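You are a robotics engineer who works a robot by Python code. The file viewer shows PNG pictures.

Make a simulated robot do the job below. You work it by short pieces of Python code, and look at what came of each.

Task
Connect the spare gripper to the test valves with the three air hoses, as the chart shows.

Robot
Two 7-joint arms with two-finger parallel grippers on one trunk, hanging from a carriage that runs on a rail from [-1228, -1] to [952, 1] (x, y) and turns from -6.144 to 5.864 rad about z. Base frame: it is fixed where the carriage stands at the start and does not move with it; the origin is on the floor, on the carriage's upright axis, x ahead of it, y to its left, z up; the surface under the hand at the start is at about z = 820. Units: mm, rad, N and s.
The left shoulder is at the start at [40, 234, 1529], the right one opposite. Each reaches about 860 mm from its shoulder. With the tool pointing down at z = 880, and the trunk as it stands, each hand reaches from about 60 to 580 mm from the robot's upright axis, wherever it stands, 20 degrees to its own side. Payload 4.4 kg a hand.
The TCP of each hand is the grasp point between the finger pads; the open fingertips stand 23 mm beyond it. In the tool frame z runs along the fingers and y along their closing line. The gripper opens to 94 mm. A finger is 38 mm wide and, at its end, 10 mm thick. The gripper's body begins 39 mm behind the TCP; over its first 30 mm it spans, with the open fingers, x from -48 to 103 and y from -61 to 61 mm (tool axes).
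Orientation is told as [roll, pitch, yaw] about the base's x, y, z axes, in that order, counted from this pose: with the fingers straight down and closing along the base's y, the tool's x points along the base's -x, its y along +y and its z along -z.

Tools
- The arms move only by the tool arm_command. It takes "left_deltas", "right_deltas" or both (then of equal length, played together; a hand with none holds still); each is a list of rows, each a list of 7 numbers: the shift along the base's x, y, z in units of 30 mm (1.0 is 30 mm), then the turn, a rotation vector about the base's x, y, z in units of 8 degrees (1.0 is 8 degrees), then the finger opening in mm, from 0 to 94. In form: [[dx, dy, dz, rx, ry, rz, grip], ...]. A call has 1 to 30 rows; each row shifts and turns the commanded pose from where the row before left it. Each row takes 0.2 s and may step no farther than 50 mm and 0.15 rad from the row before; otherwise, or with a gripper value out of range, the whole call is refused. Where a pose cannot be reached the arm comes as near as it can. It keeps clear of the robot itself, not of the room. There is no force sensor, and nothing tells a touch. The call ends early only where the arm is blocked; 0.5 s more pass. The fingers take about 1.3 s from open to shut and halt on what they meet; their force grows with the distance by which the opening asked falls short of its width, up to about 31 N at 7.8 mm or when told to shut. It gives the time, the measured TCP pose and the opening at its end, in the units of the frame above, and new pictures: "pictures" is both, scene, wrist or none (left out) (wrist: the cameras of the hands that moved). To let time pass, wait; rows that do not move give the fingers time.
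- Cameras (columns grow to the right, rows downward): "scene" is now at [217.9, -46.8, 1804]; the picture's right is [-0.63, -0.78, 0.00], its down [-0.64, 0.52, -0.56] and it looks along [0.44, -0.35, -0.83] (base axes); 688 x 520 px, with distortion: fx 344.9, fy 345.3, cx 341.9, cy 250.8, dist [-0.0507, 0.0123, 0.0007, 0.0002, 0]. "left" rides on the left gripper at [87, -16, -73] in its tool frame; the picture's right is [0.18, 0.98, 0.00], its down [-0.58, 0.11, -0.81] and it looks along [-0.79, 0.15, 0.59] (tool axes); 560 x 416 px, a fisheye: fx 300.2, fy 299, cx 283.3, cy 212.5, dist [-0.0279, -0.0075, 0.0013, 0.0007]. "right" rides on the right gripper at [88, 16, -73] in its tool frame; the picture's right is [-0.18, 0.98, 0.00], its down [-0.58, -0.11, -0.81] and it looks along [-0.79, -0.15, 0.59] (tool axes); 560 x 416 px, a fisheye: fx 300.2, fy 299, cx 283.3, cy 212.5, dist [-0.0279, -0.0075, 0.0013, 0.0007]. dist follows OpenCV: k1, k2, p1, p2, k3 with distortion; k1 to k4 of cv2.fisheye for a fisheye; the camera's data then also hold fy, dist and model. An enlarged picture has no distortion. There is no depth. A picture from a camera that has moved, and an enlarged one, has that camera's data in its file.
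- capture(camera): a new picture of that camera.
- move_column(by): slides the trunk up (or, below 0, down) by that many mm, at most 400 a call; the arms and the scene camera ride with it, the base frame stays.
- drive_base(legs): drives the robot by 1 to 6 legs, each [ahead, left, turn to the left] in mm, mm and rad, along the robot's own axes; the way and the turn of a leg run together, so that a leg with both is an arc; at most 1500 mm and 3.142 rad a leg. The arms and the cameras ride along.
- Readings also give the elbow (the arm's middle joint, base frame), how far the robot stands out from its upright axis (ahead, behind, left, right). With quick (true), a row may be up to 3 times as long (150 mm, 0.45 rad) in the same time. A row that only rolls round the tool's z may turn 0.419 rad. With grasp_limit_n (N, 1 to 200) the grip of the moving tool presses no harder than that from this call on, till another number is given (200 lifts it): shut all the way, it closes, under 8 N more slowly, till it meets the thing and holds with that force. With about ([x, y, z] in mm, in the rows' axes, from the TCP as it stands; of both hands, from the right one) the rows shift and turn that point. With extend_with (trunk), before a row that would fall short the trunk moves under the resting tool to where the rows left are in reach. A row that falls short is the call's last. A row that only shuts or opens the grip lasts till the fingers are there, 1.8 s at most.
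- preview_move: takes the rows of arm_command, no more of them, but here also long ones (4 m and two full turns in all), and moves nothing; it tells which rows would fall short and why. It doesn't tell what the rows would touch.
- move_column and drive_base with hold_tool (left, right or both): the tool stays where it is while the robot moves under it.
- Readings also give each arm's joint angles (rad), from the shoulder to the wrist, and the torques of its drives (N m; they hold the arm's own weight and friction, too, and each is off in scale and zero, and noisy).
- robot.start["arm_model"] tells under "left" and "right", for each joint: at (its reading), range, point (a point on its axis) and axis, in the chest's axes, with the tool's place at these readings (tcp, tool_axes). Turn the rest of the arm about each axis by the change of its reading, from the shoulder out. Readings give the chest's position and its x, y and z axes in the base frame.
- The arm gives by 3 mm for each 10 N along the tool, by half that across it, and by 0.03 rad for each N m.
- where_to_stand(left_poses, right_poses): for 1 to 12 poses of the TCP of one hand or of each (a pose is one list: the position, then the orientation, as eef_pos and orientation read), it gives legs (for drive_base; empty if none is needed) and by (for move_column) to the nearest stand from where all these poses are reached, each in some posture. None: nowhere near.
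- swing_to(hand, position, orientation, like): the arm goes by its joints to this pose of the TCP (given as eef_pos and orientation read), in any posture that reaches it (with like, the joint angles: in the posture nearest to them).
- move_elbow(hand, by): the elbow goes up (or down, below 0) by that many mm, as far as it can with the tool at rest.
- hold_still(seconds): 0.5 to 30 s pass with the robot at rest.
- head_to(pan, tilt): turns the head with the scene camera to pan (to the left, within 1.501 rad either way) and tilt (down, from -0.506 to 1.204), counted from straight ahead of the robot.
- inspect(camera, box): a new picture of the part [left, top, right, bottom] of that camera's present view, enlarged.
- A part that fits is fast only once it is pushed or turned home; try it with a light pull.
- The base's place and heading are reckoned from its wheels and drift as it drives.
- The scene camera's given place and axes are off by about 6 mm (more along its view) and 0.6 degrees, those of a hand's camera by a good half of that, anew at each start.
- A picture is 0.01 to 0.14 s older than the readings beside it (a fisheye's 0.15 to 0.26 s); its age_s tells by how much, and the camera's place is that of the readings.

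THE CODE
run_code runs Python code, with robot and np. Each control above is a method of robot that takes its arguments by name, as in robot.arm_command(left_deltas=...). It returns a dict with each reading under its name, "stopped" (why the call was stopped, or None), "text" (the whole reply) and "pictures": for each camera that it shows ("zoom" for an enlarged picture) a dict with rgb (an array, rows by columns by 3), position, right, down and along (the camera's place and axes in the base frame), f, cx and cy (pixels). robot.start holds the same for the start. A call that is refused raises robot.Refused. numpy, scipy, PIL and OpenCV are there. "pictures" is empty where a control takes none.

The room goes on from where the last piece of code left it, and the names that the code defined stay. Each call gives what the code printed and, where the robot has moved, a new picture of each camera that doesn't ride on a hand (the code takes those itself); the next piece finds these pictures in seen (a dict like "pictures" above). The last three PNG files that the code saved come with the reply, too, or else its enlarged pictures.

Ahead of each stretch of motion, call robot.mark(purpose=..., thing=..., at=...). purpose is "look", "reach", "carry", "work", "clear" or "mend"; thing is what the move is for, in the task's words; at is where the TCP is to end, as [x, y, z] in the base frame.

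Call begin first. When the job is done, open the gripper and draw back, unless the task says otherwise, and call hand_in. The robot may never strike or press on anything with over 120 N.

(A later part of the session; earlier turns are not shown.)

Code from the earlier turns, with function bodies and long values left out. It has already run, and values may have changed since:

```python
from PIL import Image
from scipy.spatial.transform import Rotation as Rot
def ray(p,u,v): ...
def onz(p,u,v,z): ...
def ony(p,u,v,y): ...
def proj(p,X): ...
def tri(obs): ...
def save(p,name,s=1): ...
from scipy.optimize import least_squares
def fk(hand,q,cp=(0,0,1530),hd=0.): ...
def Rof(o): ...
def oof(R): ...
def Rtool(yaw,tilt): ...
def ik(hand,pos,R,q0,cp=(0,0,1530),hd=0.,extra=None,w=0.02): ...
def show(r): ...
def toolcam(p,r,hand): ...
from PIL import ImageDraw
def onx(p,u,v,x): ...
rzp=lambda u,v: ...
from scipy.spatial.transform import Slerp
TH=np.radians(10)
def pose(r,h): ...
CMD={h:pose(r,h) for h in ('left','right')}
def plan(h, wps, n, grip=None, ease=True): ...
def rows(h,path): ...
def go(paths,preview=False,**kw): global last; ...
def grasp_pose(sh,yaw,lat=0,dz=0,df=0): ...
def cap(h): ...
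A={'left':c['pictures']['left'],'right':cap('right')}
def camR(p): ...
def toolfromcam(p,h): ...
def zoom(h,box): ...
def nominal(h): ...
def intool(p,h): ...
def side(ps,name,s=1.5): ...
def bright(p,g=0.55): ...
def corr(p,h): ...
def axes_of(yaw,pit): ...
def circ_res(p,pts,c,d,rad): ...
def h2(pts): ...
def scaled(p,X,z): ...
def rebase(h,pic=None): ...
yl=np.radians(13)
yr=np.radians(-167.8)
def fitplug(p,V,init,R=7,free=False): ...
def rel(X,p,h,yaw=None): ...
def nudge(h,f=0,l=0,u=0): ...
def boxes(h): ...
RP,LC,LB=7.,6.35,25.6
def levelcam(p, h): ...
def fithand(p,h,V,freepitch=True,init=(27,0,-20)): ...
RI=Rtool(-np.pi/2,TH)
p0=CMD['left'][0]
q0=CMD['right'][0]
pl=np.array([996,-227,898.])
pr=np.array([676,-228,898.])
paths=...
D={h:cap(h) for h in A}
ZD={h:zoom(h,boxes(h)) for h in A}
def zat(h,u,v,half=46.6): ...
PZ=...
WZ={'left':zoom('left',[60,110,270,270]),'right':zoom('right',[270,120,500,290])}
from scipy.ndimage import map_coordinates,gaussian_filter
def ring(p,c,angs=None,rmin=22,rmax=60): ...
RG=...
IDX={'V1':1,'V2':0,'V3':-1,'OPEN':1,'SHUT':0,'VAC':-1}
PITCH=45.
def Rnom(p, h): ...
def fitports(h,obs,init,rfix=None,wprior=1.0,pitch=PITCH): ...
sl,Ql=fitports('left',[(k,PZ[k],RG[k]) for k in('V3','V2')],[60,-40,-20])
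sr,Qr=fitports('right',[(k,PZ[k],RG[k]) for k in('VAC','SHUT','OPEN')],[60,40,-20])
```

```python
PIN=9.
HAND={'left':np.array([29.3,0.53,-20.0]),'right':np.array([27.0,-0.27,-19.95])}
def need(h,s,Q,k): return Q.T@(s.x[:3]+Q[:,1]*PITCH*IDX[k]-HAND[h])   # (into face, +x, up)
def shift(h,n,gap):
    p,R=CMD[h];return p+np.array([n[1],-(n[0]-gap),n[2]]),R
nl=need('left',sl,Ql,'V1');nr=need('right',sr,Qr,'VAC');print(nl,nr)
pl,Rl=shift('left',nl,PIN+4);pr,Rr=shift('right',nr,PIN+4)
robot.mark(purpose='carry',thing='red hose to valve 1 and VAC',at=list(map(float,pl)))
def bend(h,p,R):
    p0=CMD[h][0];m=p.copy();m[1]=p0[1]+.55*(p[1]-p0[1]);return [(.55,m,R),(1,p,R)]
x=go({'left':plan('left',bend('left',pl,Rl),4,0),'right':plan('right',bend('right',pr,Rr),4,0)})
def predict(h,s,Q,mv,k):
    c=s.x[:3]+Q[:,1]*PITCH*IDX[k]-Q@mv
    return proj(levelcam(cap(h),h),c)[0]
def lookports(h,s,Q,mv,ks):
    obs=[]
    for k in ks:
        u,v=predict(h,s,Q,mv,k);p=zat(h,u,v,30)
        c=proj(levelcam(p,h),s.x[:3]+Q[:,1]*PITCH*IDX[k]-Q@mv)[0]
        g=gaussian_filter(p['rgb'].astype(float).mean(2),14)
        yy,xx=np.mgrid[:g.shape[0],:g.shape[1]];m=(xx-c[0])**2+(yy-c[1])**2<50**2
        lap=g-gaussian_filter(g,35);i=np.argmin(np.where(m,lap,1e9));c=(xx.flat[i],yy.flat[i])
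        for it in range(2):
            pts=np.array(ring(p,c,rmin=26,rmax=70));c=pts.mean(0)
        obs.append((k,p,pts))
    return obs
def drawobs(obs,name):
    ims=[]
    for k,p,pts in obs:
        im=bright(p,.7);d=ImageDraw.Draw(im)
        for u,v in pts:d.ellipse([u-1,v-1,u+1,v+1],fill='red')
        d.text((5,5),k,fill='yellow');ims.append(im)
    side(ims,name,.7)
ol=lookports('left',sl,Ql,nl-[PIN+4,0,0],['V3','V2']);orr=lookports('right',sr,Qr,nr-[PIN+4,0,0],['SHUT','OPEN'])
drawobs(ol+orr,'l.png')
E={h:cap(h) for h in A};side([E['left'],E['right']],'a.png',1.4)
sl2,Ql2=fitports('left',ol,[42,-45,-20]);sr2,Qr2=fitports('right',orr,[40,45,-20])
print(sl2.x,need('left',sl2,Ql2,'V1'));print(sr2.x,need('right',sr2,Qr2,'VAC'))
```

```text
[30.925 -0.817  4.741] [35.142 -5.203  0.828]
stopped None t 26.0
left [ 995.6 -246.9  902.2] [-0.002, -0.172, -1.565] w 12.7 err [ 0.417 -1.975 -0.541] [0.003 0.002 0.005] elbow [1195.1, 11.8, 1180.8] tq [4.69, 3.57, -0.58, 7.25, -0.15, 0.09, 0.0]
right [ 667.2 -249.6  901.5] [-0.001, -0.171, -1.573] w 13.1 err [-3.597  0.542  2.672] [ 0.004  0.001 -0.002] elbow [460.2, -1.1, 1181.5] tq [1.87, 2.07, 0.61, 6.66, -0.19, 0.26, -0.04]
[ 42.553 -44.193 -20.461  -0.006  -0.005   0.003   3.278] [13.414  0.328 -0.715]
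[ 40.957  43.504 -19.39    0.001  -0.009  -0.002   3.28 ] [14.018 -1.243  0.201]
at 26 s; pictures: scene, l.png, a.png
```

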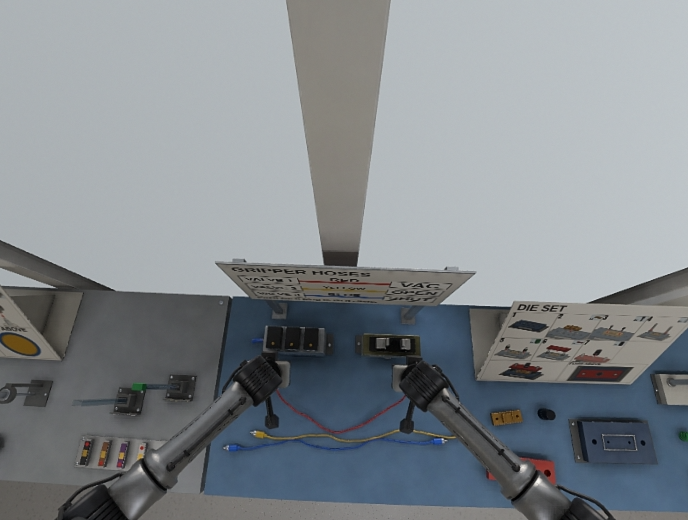

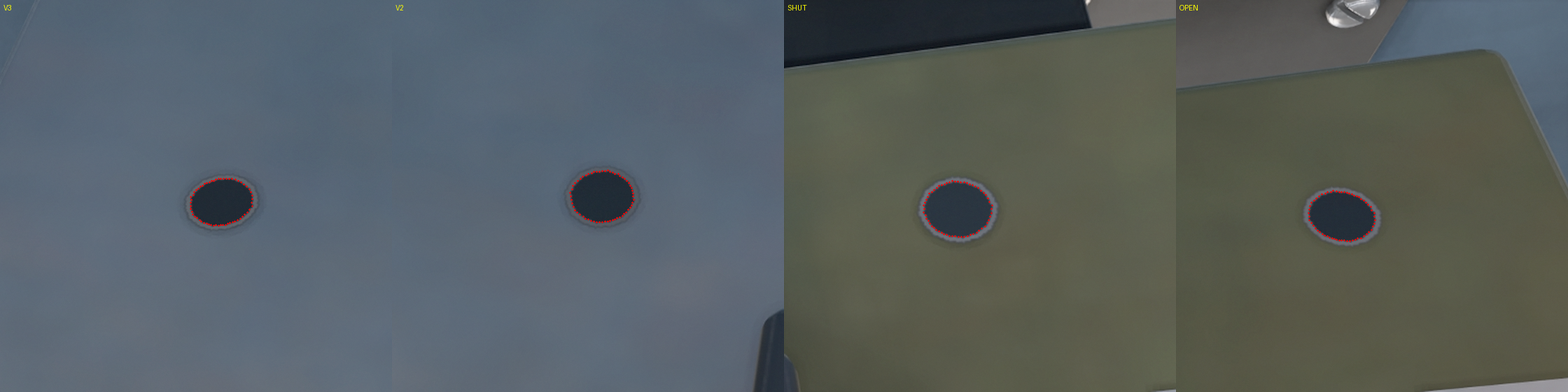

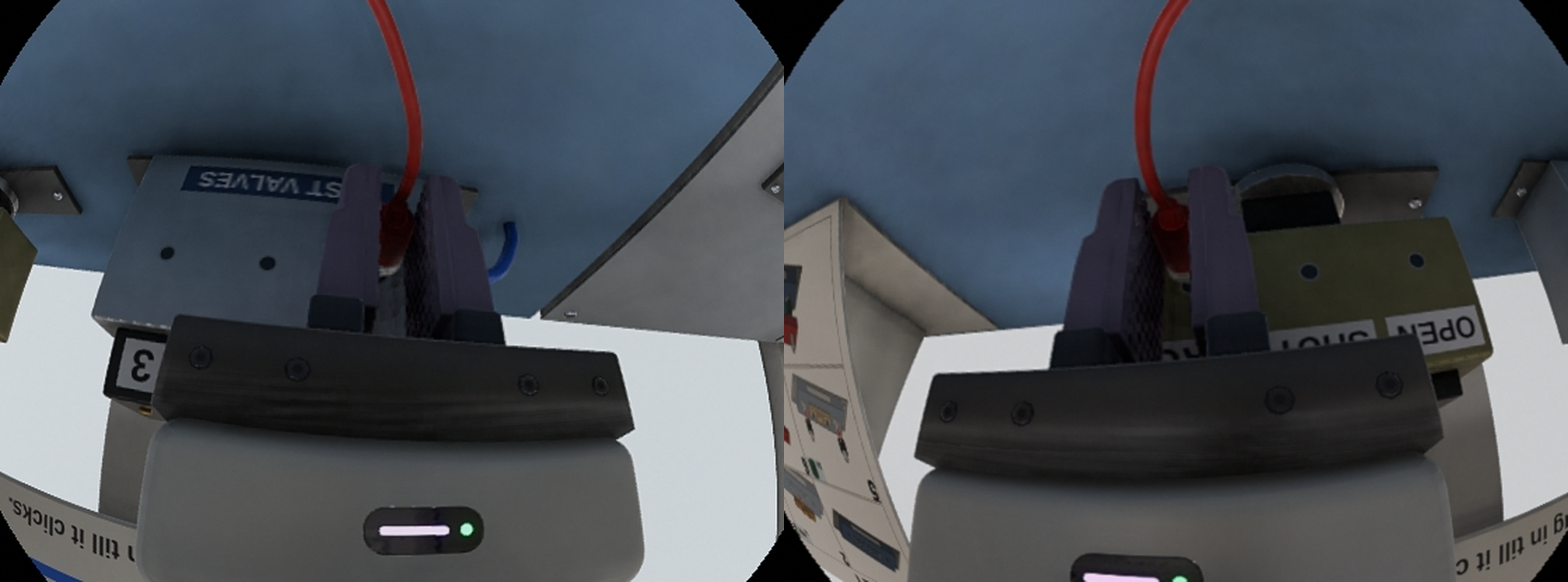

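```python
def circ(c,d,r,n=48):
    d=np.array(d,float);a=np.cross(d,[0,0,1.]);a/=np.linalg.norm(a);b=np.cross(d,a);t=np.linspace(0,2*np.pi,n)
    return np.array(c)+r*(np.outer(np.cos(t),a)+np.outer(np.sin(t),b))
def overlay(h,s,Q,k,p=None,sc=1.4):
    p=p or zoom(h,[240,130,315,225] if h=='left' else [250,135,325,230]);q=levelcam(p,h)
    im=bright(p,.6);im=im.resize((int(im.width*sc),int(im.height*sc)),Image.LANCZOS);dr=ImageDraw.Draw(im)
    def dl(P,c): dr.line([((u+.5)*sc-.5,(v+.5)*sc-.5) for u,v in proj(q,P)],fill=c)
    d=np.array([1,0,0.012]);sh=HAND[h]
    for L in(0,LC,LB): dl(circ(sh-d*L,d,7),'yellow')
    dl(circ(sh+d*PIN,d,2.),'lime')
    if s is not None: dl(circ(s.x[:3]+Q[:,1]*PITCH*IDX[k],Q[:,0],3.277),'cyan')
    return im
side([overlay('left',sl2,Ql2,'V1'),overlay('right',sr2,Qr2,'VAC')],'a.png',1)
```

```text
at 26 s; pictures: a.png
```

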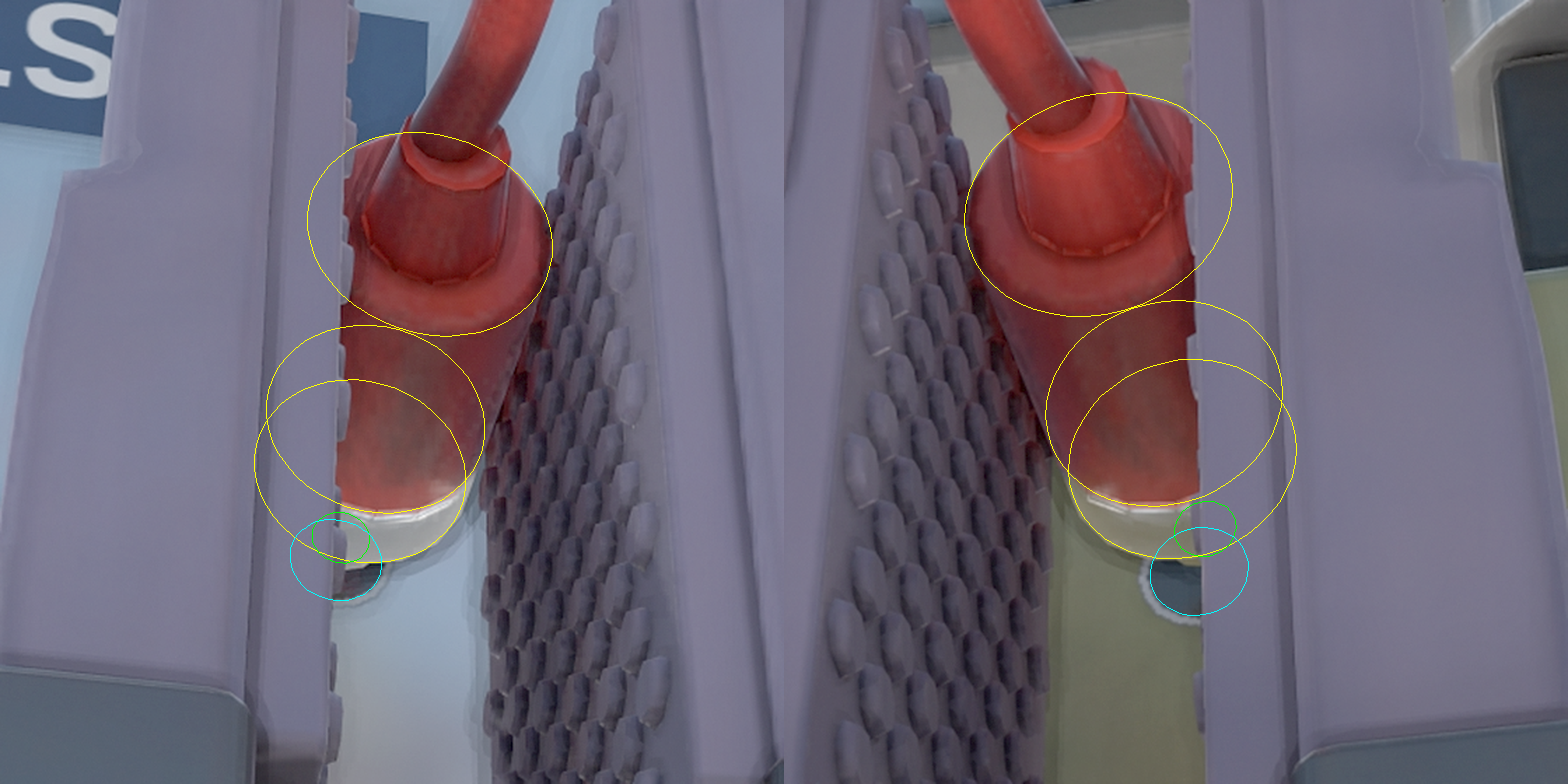

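```python
nl=need('left',sl2,Ql2,'V1');nr=need('right',sr2,Qr2,'VAC')+[0,-.15,0]
def enter(h,n,gap,k=5):
    p,R=shift(h,n,gap);p0=CMD[h][0];out=[]
    for i in range(1,k+1):
        m=p0+(p-p0)*min(1,i/1.5);m[1]=p0[1]+(p[1]-p0[1])*(i/k)**1.2;out.append((m,R,0))
    return out
paths={'left':enter('left',nl,6),'right':enter('right',nr,6)}
robot.mark(purpose='work',thing='red hose plugs into valve 1 and VAC',at=list(map(float,paths['left'][-1][0])))
x=go(paths)
ol=lookports('left',sl2,Ql2,nl-[6,0,0],['V3','V2']);orr=lookports('right',sr2,Qr2,nr-[6,0,0],['SHUT','OPEN'])
sl3,Ql3=fitports('left',ol,[36,-45,-20]);sr3,Qr3=fitports('right',orr,[33,45,-20])
print(sl3.x,need('left',sl3,Ql3,'V1'));print(sr3.x,need('right',sr3,Qr3,'VAC'))
side([overlay('left',sl3,Ql3,'V1'),overlay('right',sr3,Qr3,'VAC')],'a.png',1)
```

```text
stopped None t 27.4
left [ 996.1 -253.4  901. ] [-0.002, -0.17, -1.563] w 12.7 err [ 0.589 -1.062 -1.026] [0.005 0.002 0.007] elbow [1195.5, 4.1, 1178.4] tq [5.78, 3.6, 0.24, 7.69, -0.17, 0.46, -0.11]
right [ 665.7 -256.   899.9] [-0.003, -0.166, -1.575] w 13.1 err [-3.705  2.16   0.871] [ 0.009  0.003 -0.005] elbow [460.9, -5.7, 1179.0] tq [4.72, 1.4, 1.34, 6.89, -0.23, 0.62, -0.19]
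[ 36.786 -44.413 -19.328  -0.009  -0.006   0.002   3.281] [7.766 0.101 0.382]
[ 34.933  44.743 -18.932   0.001  -0.011  -0.      3.281] [ 8.11  -0.011  0.646]
at 27 s; pictures: scene, a.png
```

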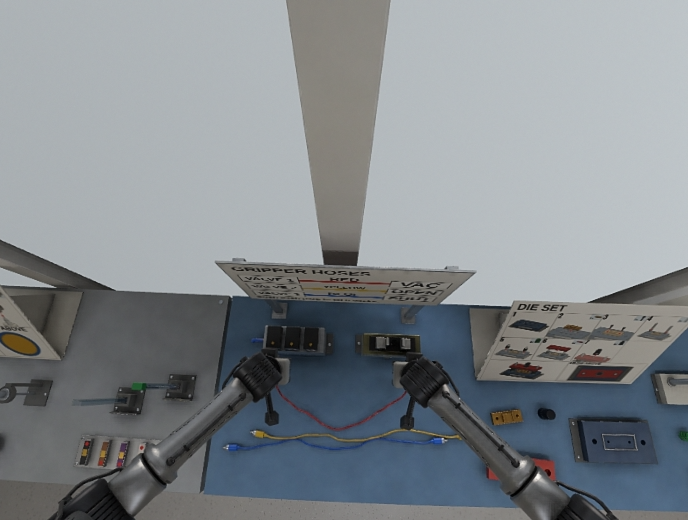

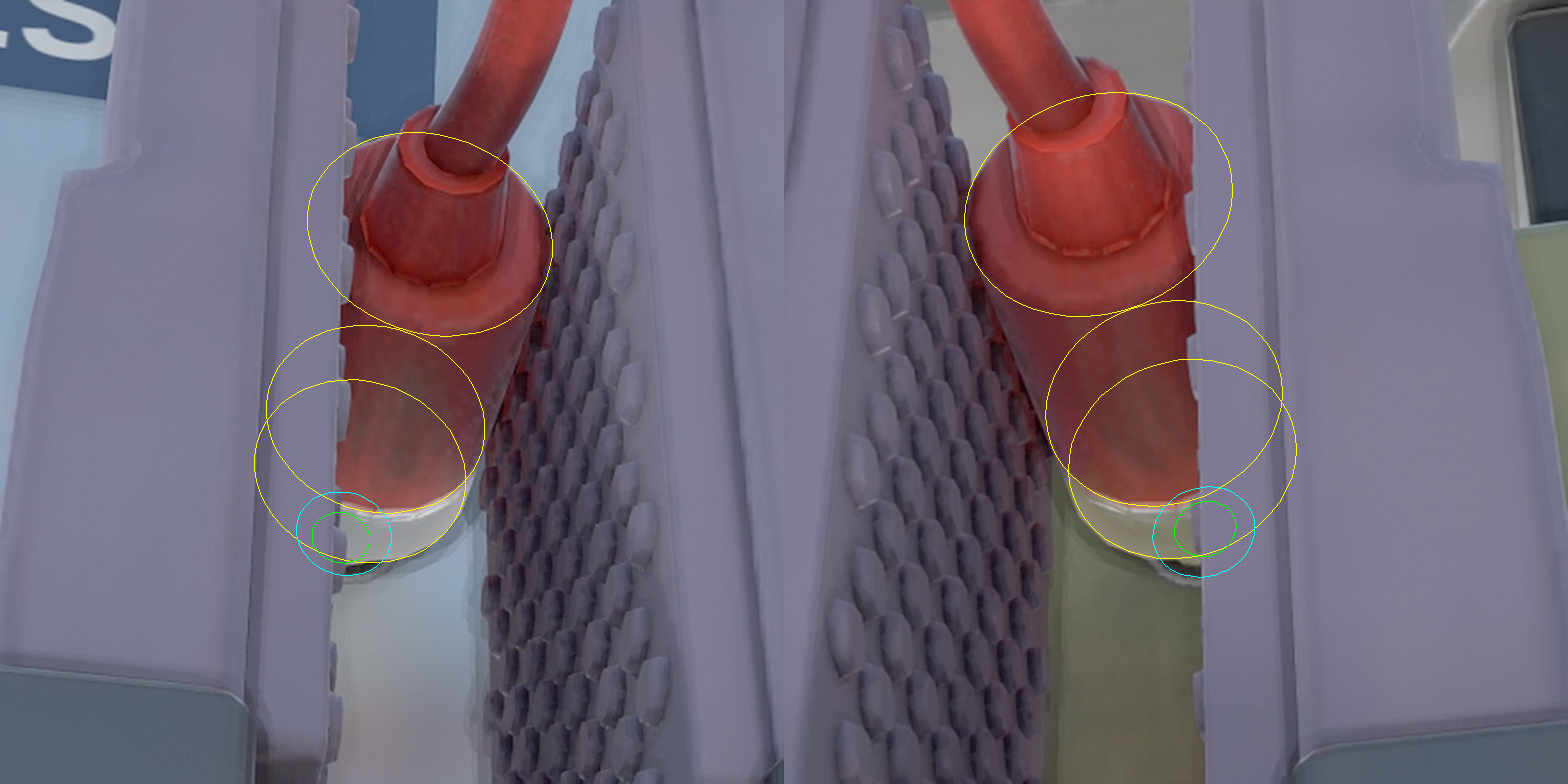

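```python
KS={'left':['V3','V2'],'right':['SHUT','OPEN']};TG={'left':'V1','right':'VAC'}
FIT={'left':(sl3,Ql3),'right':(sr3,Qr3)}
def push(d,n=5,up=None,lat=None,g=0):
    return {h:[(CMD[h][0]+np.array([(lat or {}).get(h,0),-v,(up or {}).get(h,0)])*i/n,CMD[h][1],g) for i in range(1,n+1)] for h,v in d.items()}
def remeasure(mv,show=True):
    ims=[];ob=[]
    for h,m in mv.items():
        s,Q=FIT[h];m=np.array(m if not np.isscalar(m) else [m,0,0],float)
        o=lookports(h,s,Q,m,KS[h]);ob+=o;FIT[h]=fitports(h,o,s.x[:3]-Q@m)
        print(h,FIT[h][0].x,'cost',round(FIT[h][0].cost,1),'need',need(h,*FIT[h],TG[h]));ims.append(overlay(h,*FIT[h],TG[h]))
    side(ims,'a.png',1);return ob
paths=push({'left':8,'right':8},up={'left':.3,'right':.5})
robot.mark(purpose='work',thing='red hose plugs into valve 1 and VAC',at=list(map(float,paths['left'][-1][0])))
x=go(paths);ob=remeasure({'left':5,'right':5})
```

```text
stopped None t 28.6
left [ 995.7 -255.6  899.7] [0.0, -0.167, -1.563] w 12.7 err [ 0.189  4.738 -2.626] [0.008 0.    0.008] elbow [1196.5, -1.5, 1178.1] tq [9.63, 1.86, 1.45, 7.98, -0.47, 1.19, -0.15]
right [ 666.3 -258.2  901.4] [-0.006, -0.162, -1.573] w 13.1 err [-3.105  7.96   1.871] [ 0.013  0.006 -0.003] elbow [464.0, -10.6, 1178.2] tq [8.31, 0.84, 2.87, 6.61, -0.72, 1.31, -0.2]
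left [ 34.18  -44.411 -19.277  -0.007  -0.006   0.002   3.282] cost 7.3 need [5.186 0.089 0.362]
right [ 32.257  44.824 -19.032   0.     -0.011  -0.      3.279] cost 7.3 need [5.407 0.082 0.541]
at 29 s; pictures: scene, a.png
```

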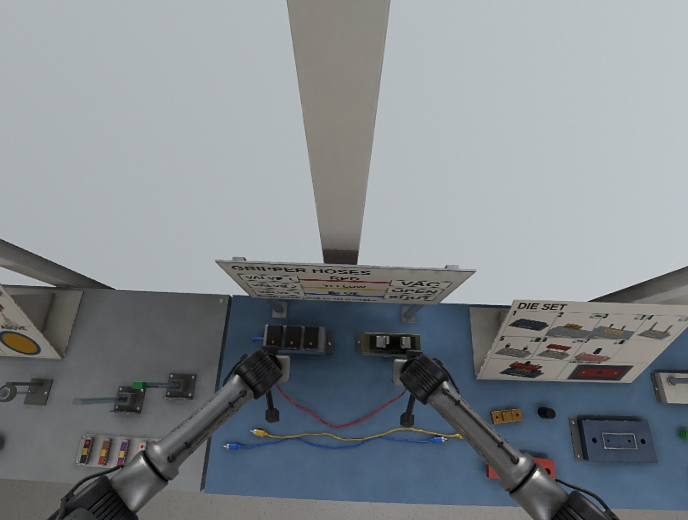

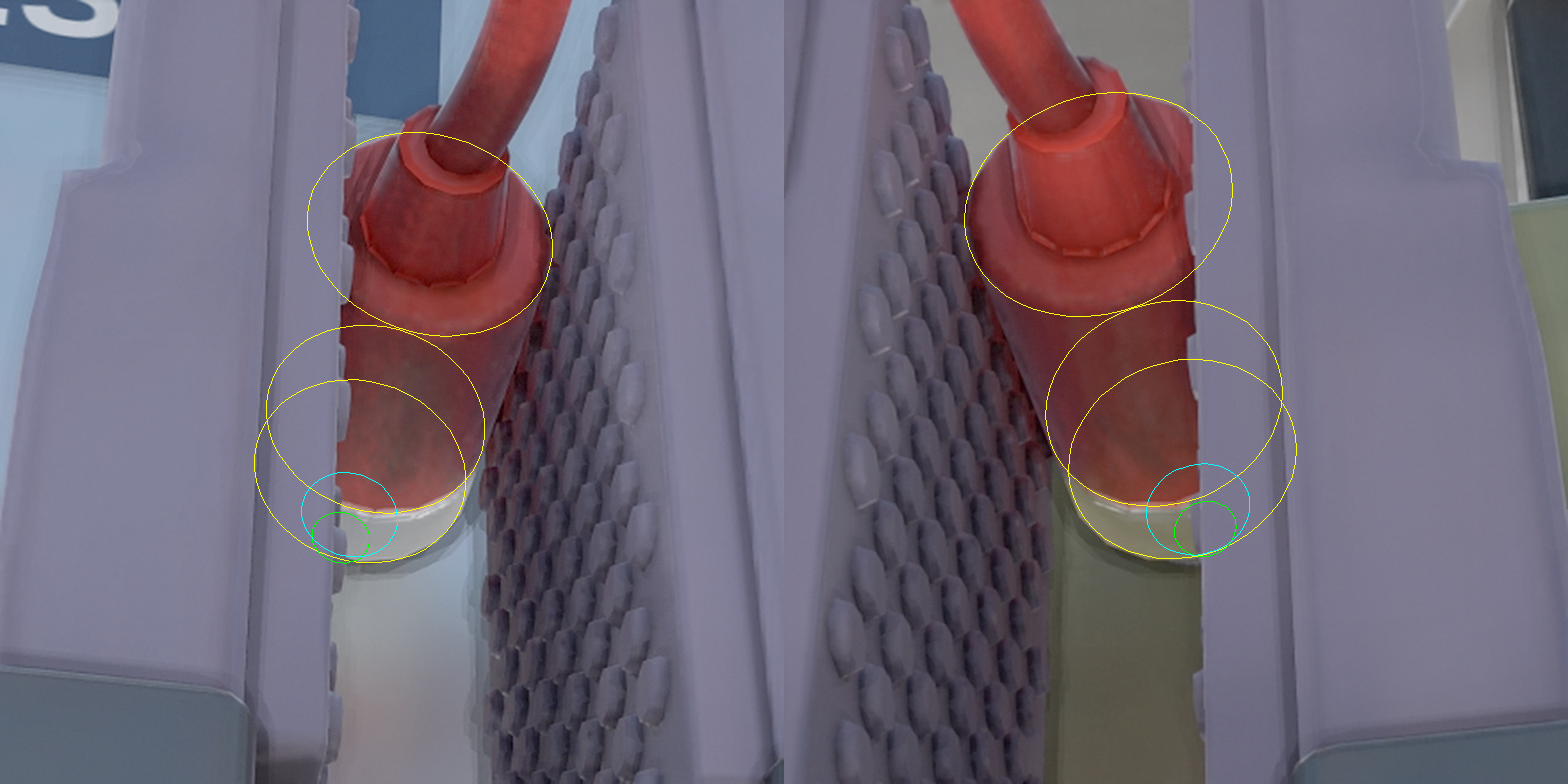

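```python
paths=push({'left':12,'right':12},n=6)
x=go(paths);ob=remeasure({'left':4,'right':4})
```

```text
stopped None t 30.0
left [ 996.9 -261.3  899.9] [-0.001, -0.158, -1.565] w 12.7 err [ 1.389 11.038 -2.426] [0.017 0.001 0.006] elbow [1193.4, -9.1, 1178.9] tq [14.23, 1.82, 3.52, 7.84, -1.2, 2.27, -0.12]
right [ 666.9 -264.1  900.5] [-0.003, -0.172, -1.57] w 13.1 err [-2.505 14.06   0.971] [0.003 0.003 0.   ] elbow [463.0, -15.2, 1176.8] tq [12.44, 1.28, 4.24, 7.87, -1.25, 2.16, -0.15]
left [ 28.57  -44.436 -19.185  -0.006  -0.004   0.002   3.285] cost 6.1 need [-0.532  0.027  0.534]
right [ 27.436  44.802 -18.885   0.     -0.012   0.      3.277] cost 8.6 need [0.409 0.078 0.77 ]
at 30 s; pictures: scene, a.png
```

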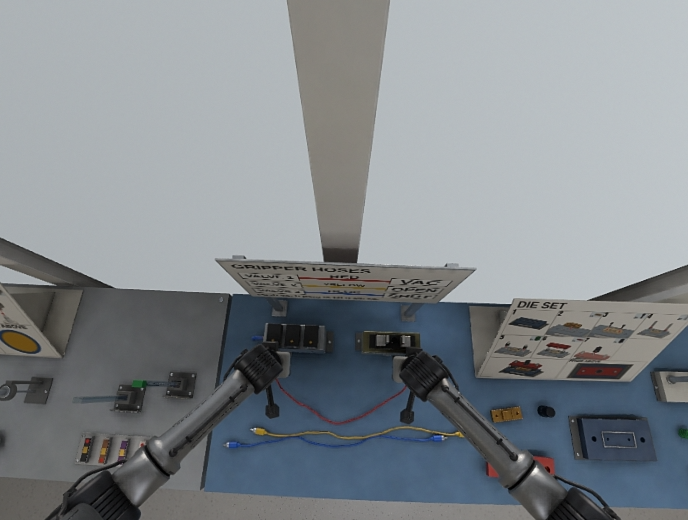

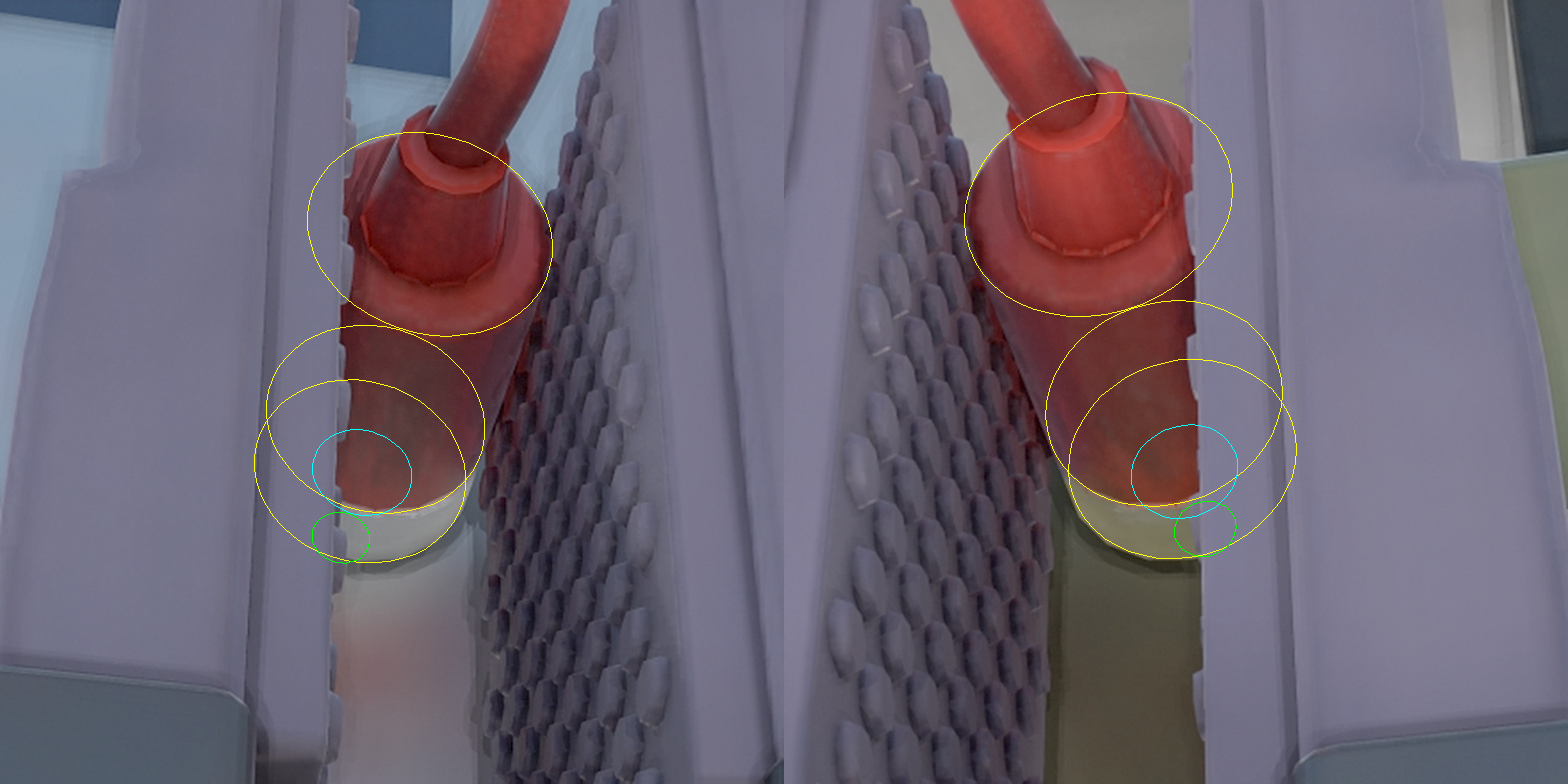

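```python
x=go(push({'left':6,'right':6},n=3));ob=remeasure({'left':0.3,'right':0.3})
```

```text
stopped None t 30.8
left [ 997.  -262.2  900.8] [0.002, -0.148, -1.564] w 12.7 err [ 1.489 16.138 -1.526] [ 0.027 -0.002  0.007] elbow [1193.8, -12.3, 1174.1] tq [18.19, 0.45, 4.8, 8.76, -1.75, 3.22, -0.11]
right [ 666.8 -264.5  900.2] [-0.006, -0.179, -1.569] w 13.1 err [-2.605 19.66   0.671] [-0.004  0.006  0.001] elbow [463.0, -14.6, 1177.1] tq [19.07, -0.26, 6.59, 8.89, -1.83, 2.97, -0.04]
left [ 27.627 -44.452 -18.003  -0.005  -0.005   0.002   3.278] cost 6.5 need [-1.443 -0.003  1.695]
right [ 26.872  44.808 -18.807   0.001  -0.008  -0.      3.274] cost 7.8 need [-0.216  0.083  0.895]
at 31 s; pictures: scene, a.png
```

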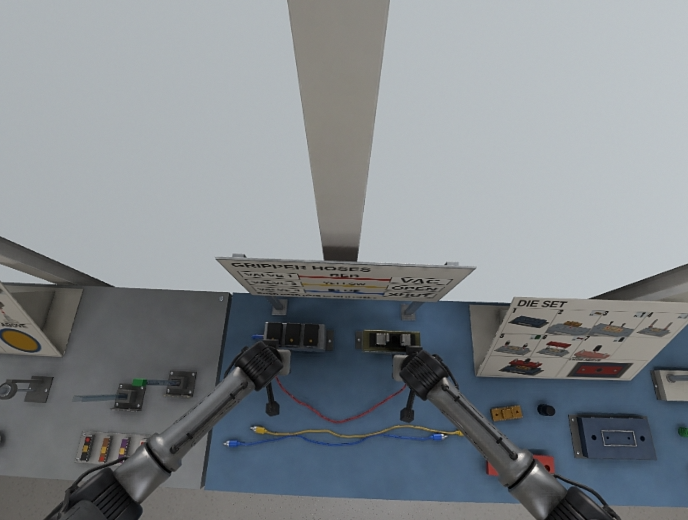

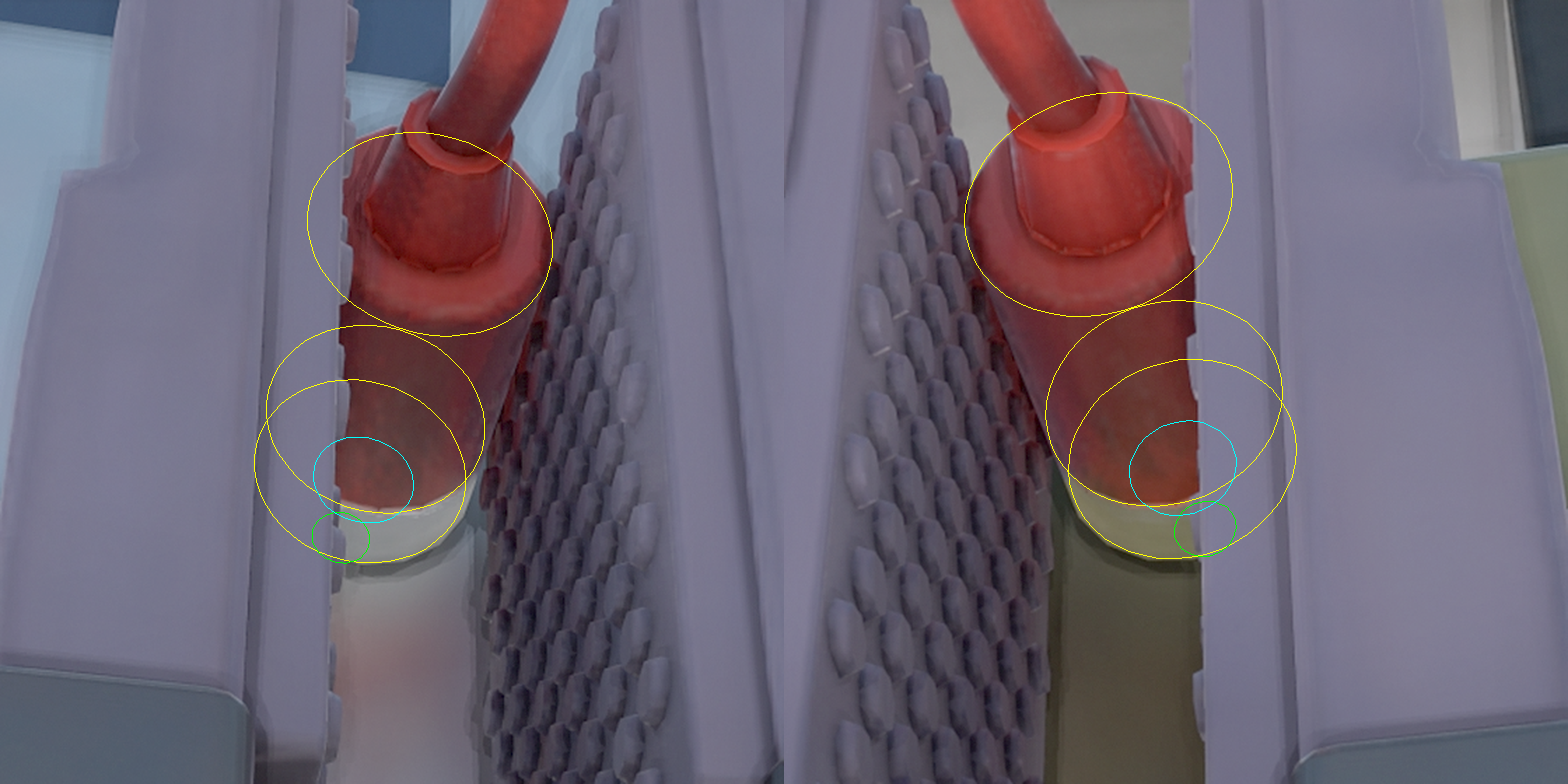

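```python
x=go(push({'left':-24,'right':-25.5},n=6));ob=remeasure({'left':-0.8,'right':-0.5})
```

```text
stopped None t 32.2
left [ 996.8 -262.2  899.5] [0.0, -0.169, -1.564] w 12.7 err [ 1.289 -7.862 -2.826] [0.006 0.    0.007] elbow [1196.6, -1.9, 1178.2] tq [2.99, 2.83, -1.53, 10.29, 0.38, -0.16, -0.02]
right [ 666.9 -264.4  900.3] [-0.006, -0.179, -1.571] w 13.1 err [-2.505 -5.74   0.771] [-0.004  0.006 -0.001] elbow [461.3, -9.6, 1177.6] tq [-0.4, 1.01, -0.56, 7.46, 0.63, -0.3, -0.01]
left [ 27.582 -44.432 -17.955  -0.007  -0.007   0.002   3.271] cost 7.4 need [-1.513  0.021  1.811]
right [ 26.964  44.824 -18.892   0.001  -0.01   -0.001   3.279] cost 8.3 need [-0.126  0.099  0.806]
at 32 s; pictures: scene, a.png
```

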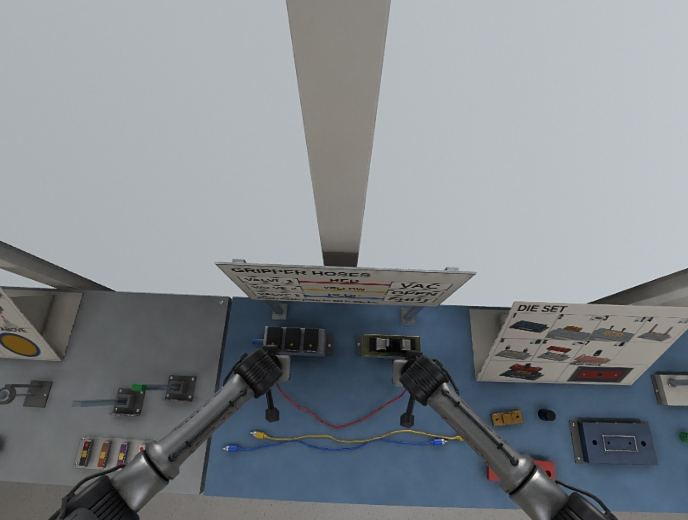

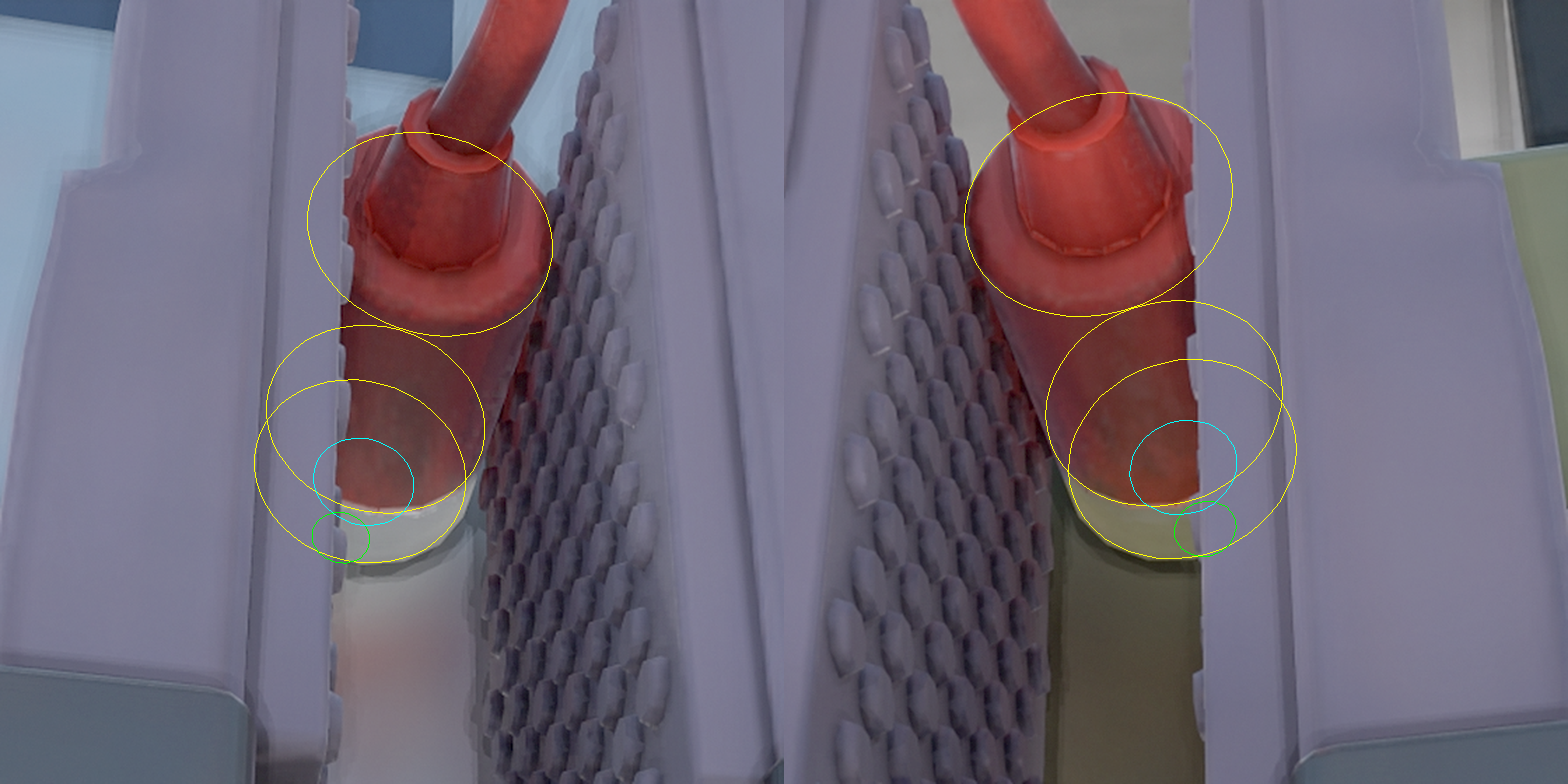

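```python
x=go(push({'left':-5,'right':-5},n=2));ob=remeasure({'left':-0.1,'right':-0.1})
ZE={h:zoom(h,boxes(h)) for h in A}
for h in ZE: bright(ZE[h],.7).resize((1120,1120),Image.LANCZOS).save(h[0]+'.png')
```

```text
stopped None t 33.0
left [ 996.1 -258.4  899.9] [-0.002, -0.177, -1.561] w 12.7 err [ 0.589 -9.062 -2.426] [-0.002  0.002  0.009] elbow [1194.4, 3.5, 1178.1] tq [0.34, 3.05, -2.77, 9.32, 0.75, -0.61, -0.04]
right [ 667.2 -259.6  899.3] [-0.004, -0.176, -1.574] w 13.1 err [-2.205 -5.94  -0.229] [-0.001  0.004 -0.004] elbow [463.6, -5.1, 1175.9] tq [-2.86, 1.75, -1.62, 7.35, 0.86, -0.58, -0.07]
left [ 29.572 -44.466 -18.187  -0.008  -0.005   0.      3.276] cost 8.3 need [ 0.541 -0.002  1.589]
right [ 28.033  44.814 -19.059   0.001  -0.01    0.001   3.281] cost 8.3 need [1.155 0.085 0.666]
at 33 s; pictures: scene, a.png, l.png, r.png
```

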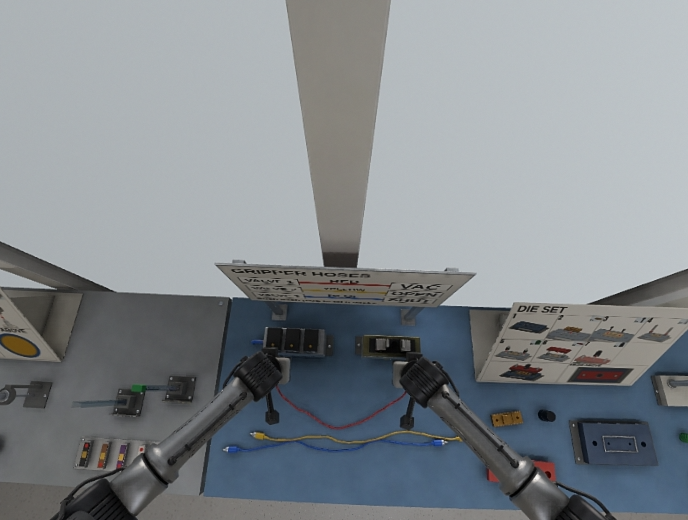

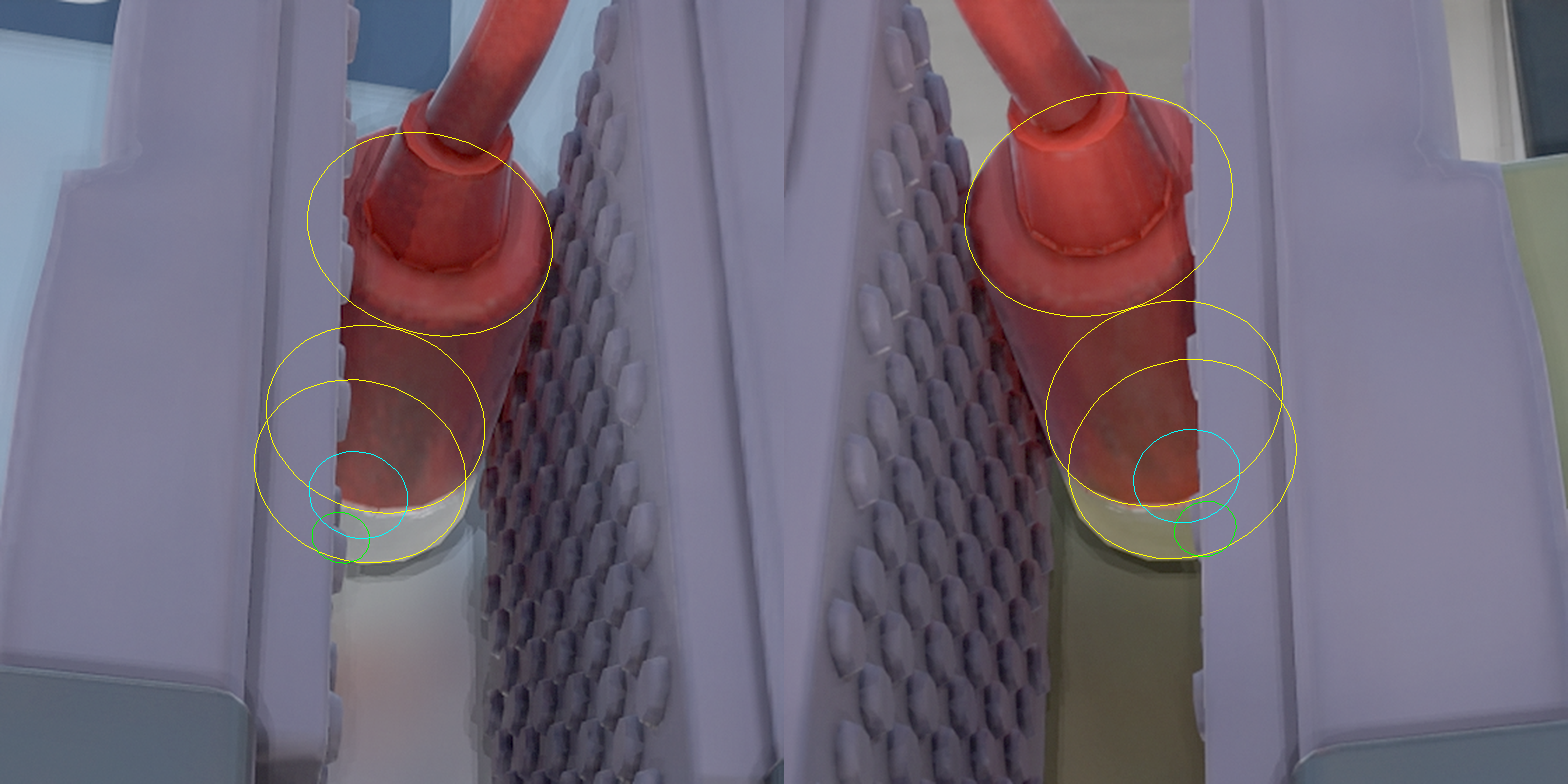

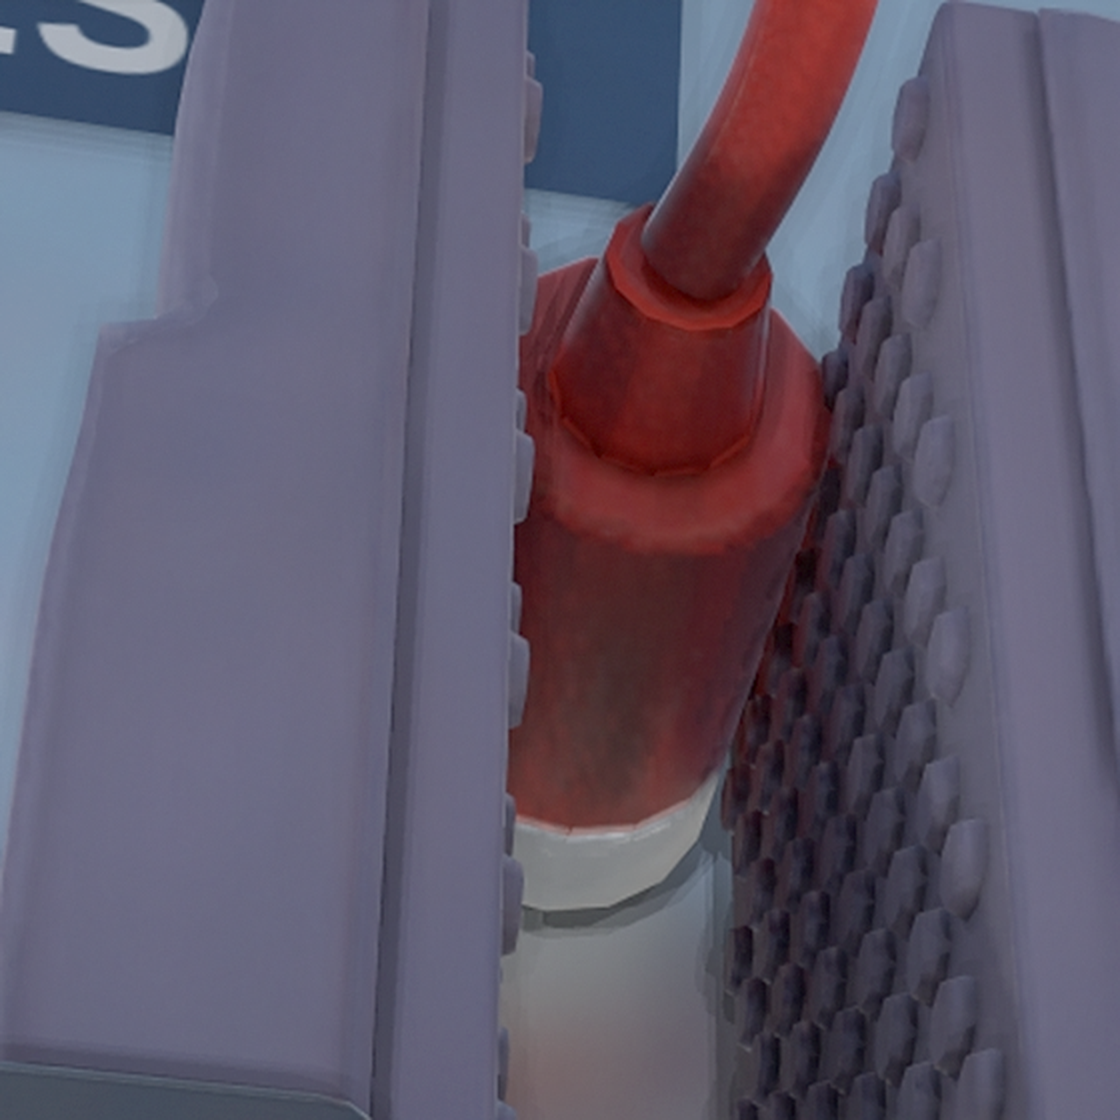

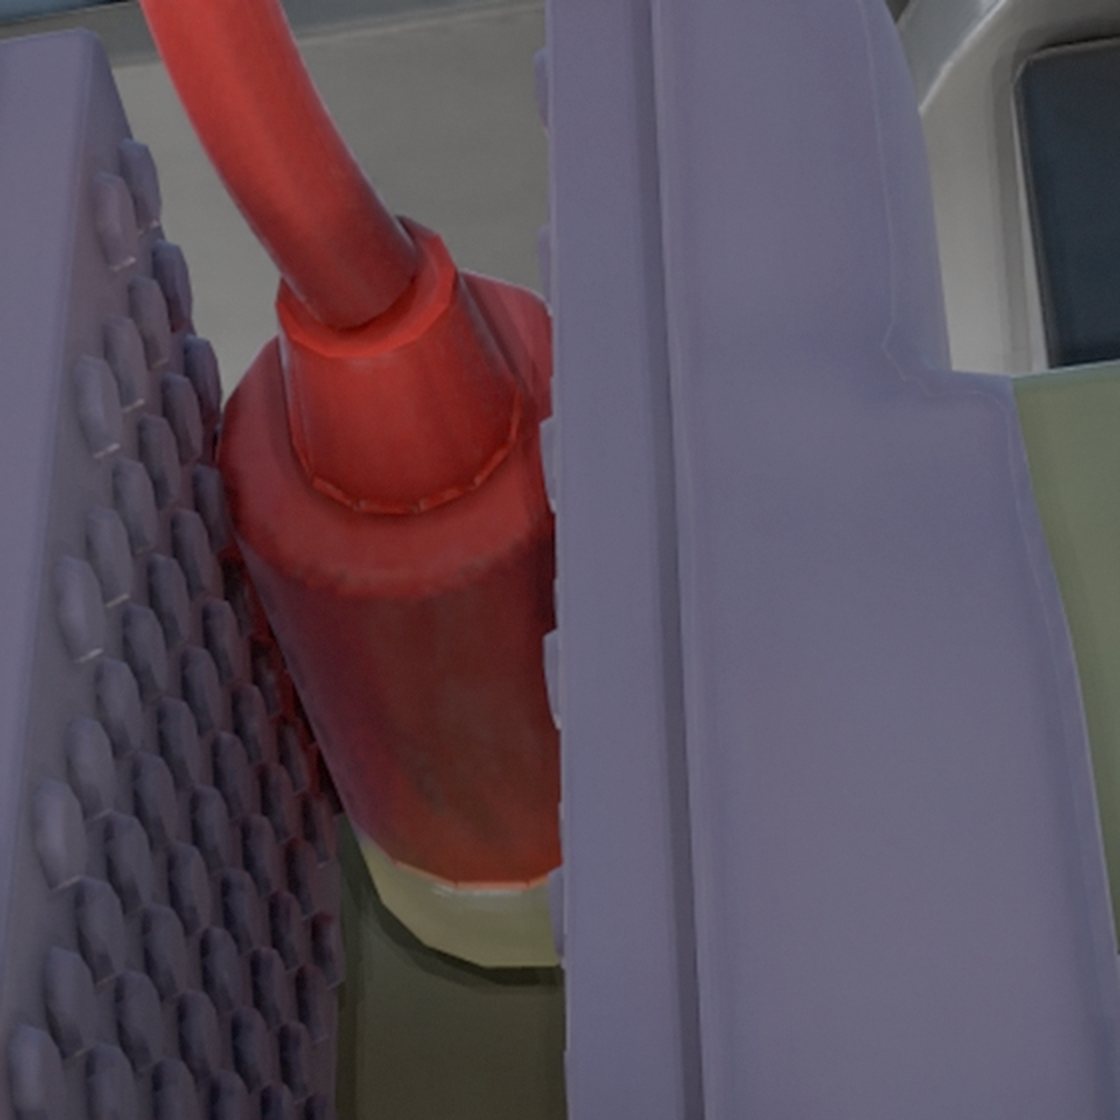

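```python
print(x['chest position'],x['chest axes'])
def portrel(s,Q,k): return Q.T@(s.x[:3]+Q[:,1]*PITCH*IDX[k])
def w3(n): return np.array([n[1],-n[0],n[2]])
PW={'V1':np.array([995.183,-244.925,902.741])+w3(portrel(sl2,Ql2,'V1')),'VAC':np.array([670.797,-250.142,898.828])+w3(portrel(sr2,Qr2,'VAC'))}
print(PW,CMD['left'][0],CMD['right'][0])
TH2=np.radians(18);R2=Rtool(-np.pi/2,TH2)
paths={}
for h,lag,gap in(('left',8.5,2.0),('right',8.5,2.5)):
    p0,Ra=CMD[h];p1=p0+[0,-lag,0];p2=PW[TG[h]]+[0,28.2+gap,13.0];p2[0]=p0[0]
    sl_=Slerp([0,1],Rot.from_matrix([Ra,R2]))
    paths[h]=[((p0+p1)/2,Ra,0),(p1,Ra,0),(p1,Ra,22)]+[(p1+(p2-p1)*t,sl_(t).as_matrix(),22) for t in(1/3,2/3,1)]
    print(h,p1,p2)
robot.mark(purpose='mend',thing='red hose plugs',at=list(map(float,paths['left'][-1][0])))
x=go(paths);print(x['chest position'],x['chest axes'])
TH=TH2
def resetfit(h,k,rel):
    pic=cap(h);Q=Rnom(pic,h)@Rot.from_euler('z',-np.pi/2).as_matrix()
    class S: pass
    s=S();s.x=np.r_[Q@np.array(rel,float)-Q[:,1]*PITCH*IDX[k],0,0,0,3.277];FIT[h]=(s,Q)
for h in A: resetfit(h,TG[h],[30.5,0,-13]);HAND[h]=np.array([28.2,0,-13.])
ob=remeasure({'left':0,'right':0});drawobs(ob,'b.png')
ZE={h:zoom(h,[235,135,315,225] if h=='left' else [250,140,330,230]) for h in A}
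for h in ZE: bright(ZE[h],.7).resize((1120,1120),Image.LANCZOS).save(h[0]+'.png')
```

```text
[826.7, -1.0, 1527.9] [[0.0419, -0.9991, 0.0023], [0.9991, 0.0419, -0.0001], [0.0, 0.0023, 1.0]]
{'V1': array([ 996.216, -287.478,  881.798]), 'VAC': array([ 669.184, -290.853,  878.673])} [ 995.511 -249.338  902.326] [ 669.405 -253.66   899.529]
left [ 995.511 -257.838  902.326] [ 995.511 -257.278  894.798]
right [ 669.405 -262.16   899.529] [ 669.405 -260.153  891.673]
stopped None t 35.4
left [ 997.5 -260.8  894.6] [-0.003, -0.312, -1.569] w 21.8 err [ 1.989 -3.522 -0.198] [0.002 0.003 0.001] elbow [1196.5, 20.0, 1181.8] tq [4.27, 3.39, -0.48, 7.23, -0.07, 0.1, -0.06]
right [ 666.2 -260.   894.4] [0.004, -0.309, -1.575] w 21.9 err [-3.205  0.153  2.727] [ 0.005 -0.004 -0.003] elbow [461.5, 7.9, 1181.4] tq [1.95, 2.58, 0.71, 6.84, -0.12, 0.21, -0.11]
[825.9, 1.6, 1528.7] [[0.0419, -0.9991, -0.0001], [0.9991, 0.0419, 0.0], [0.0, -0.0001, 1.0]]
left [ 29.412 -44.758 -13.537  -0.007  -0.003   0.002   3.277] cost 8.5 need [ 1.102  0.241 -0.669]
right [ 30.46   45.539 -12.172   0.001  -0.006   0.      3.278] cost 8.2 need [2.307 0.534 0.962]
at 35 s; pictures: scene, b.png, l.png, r.png
```

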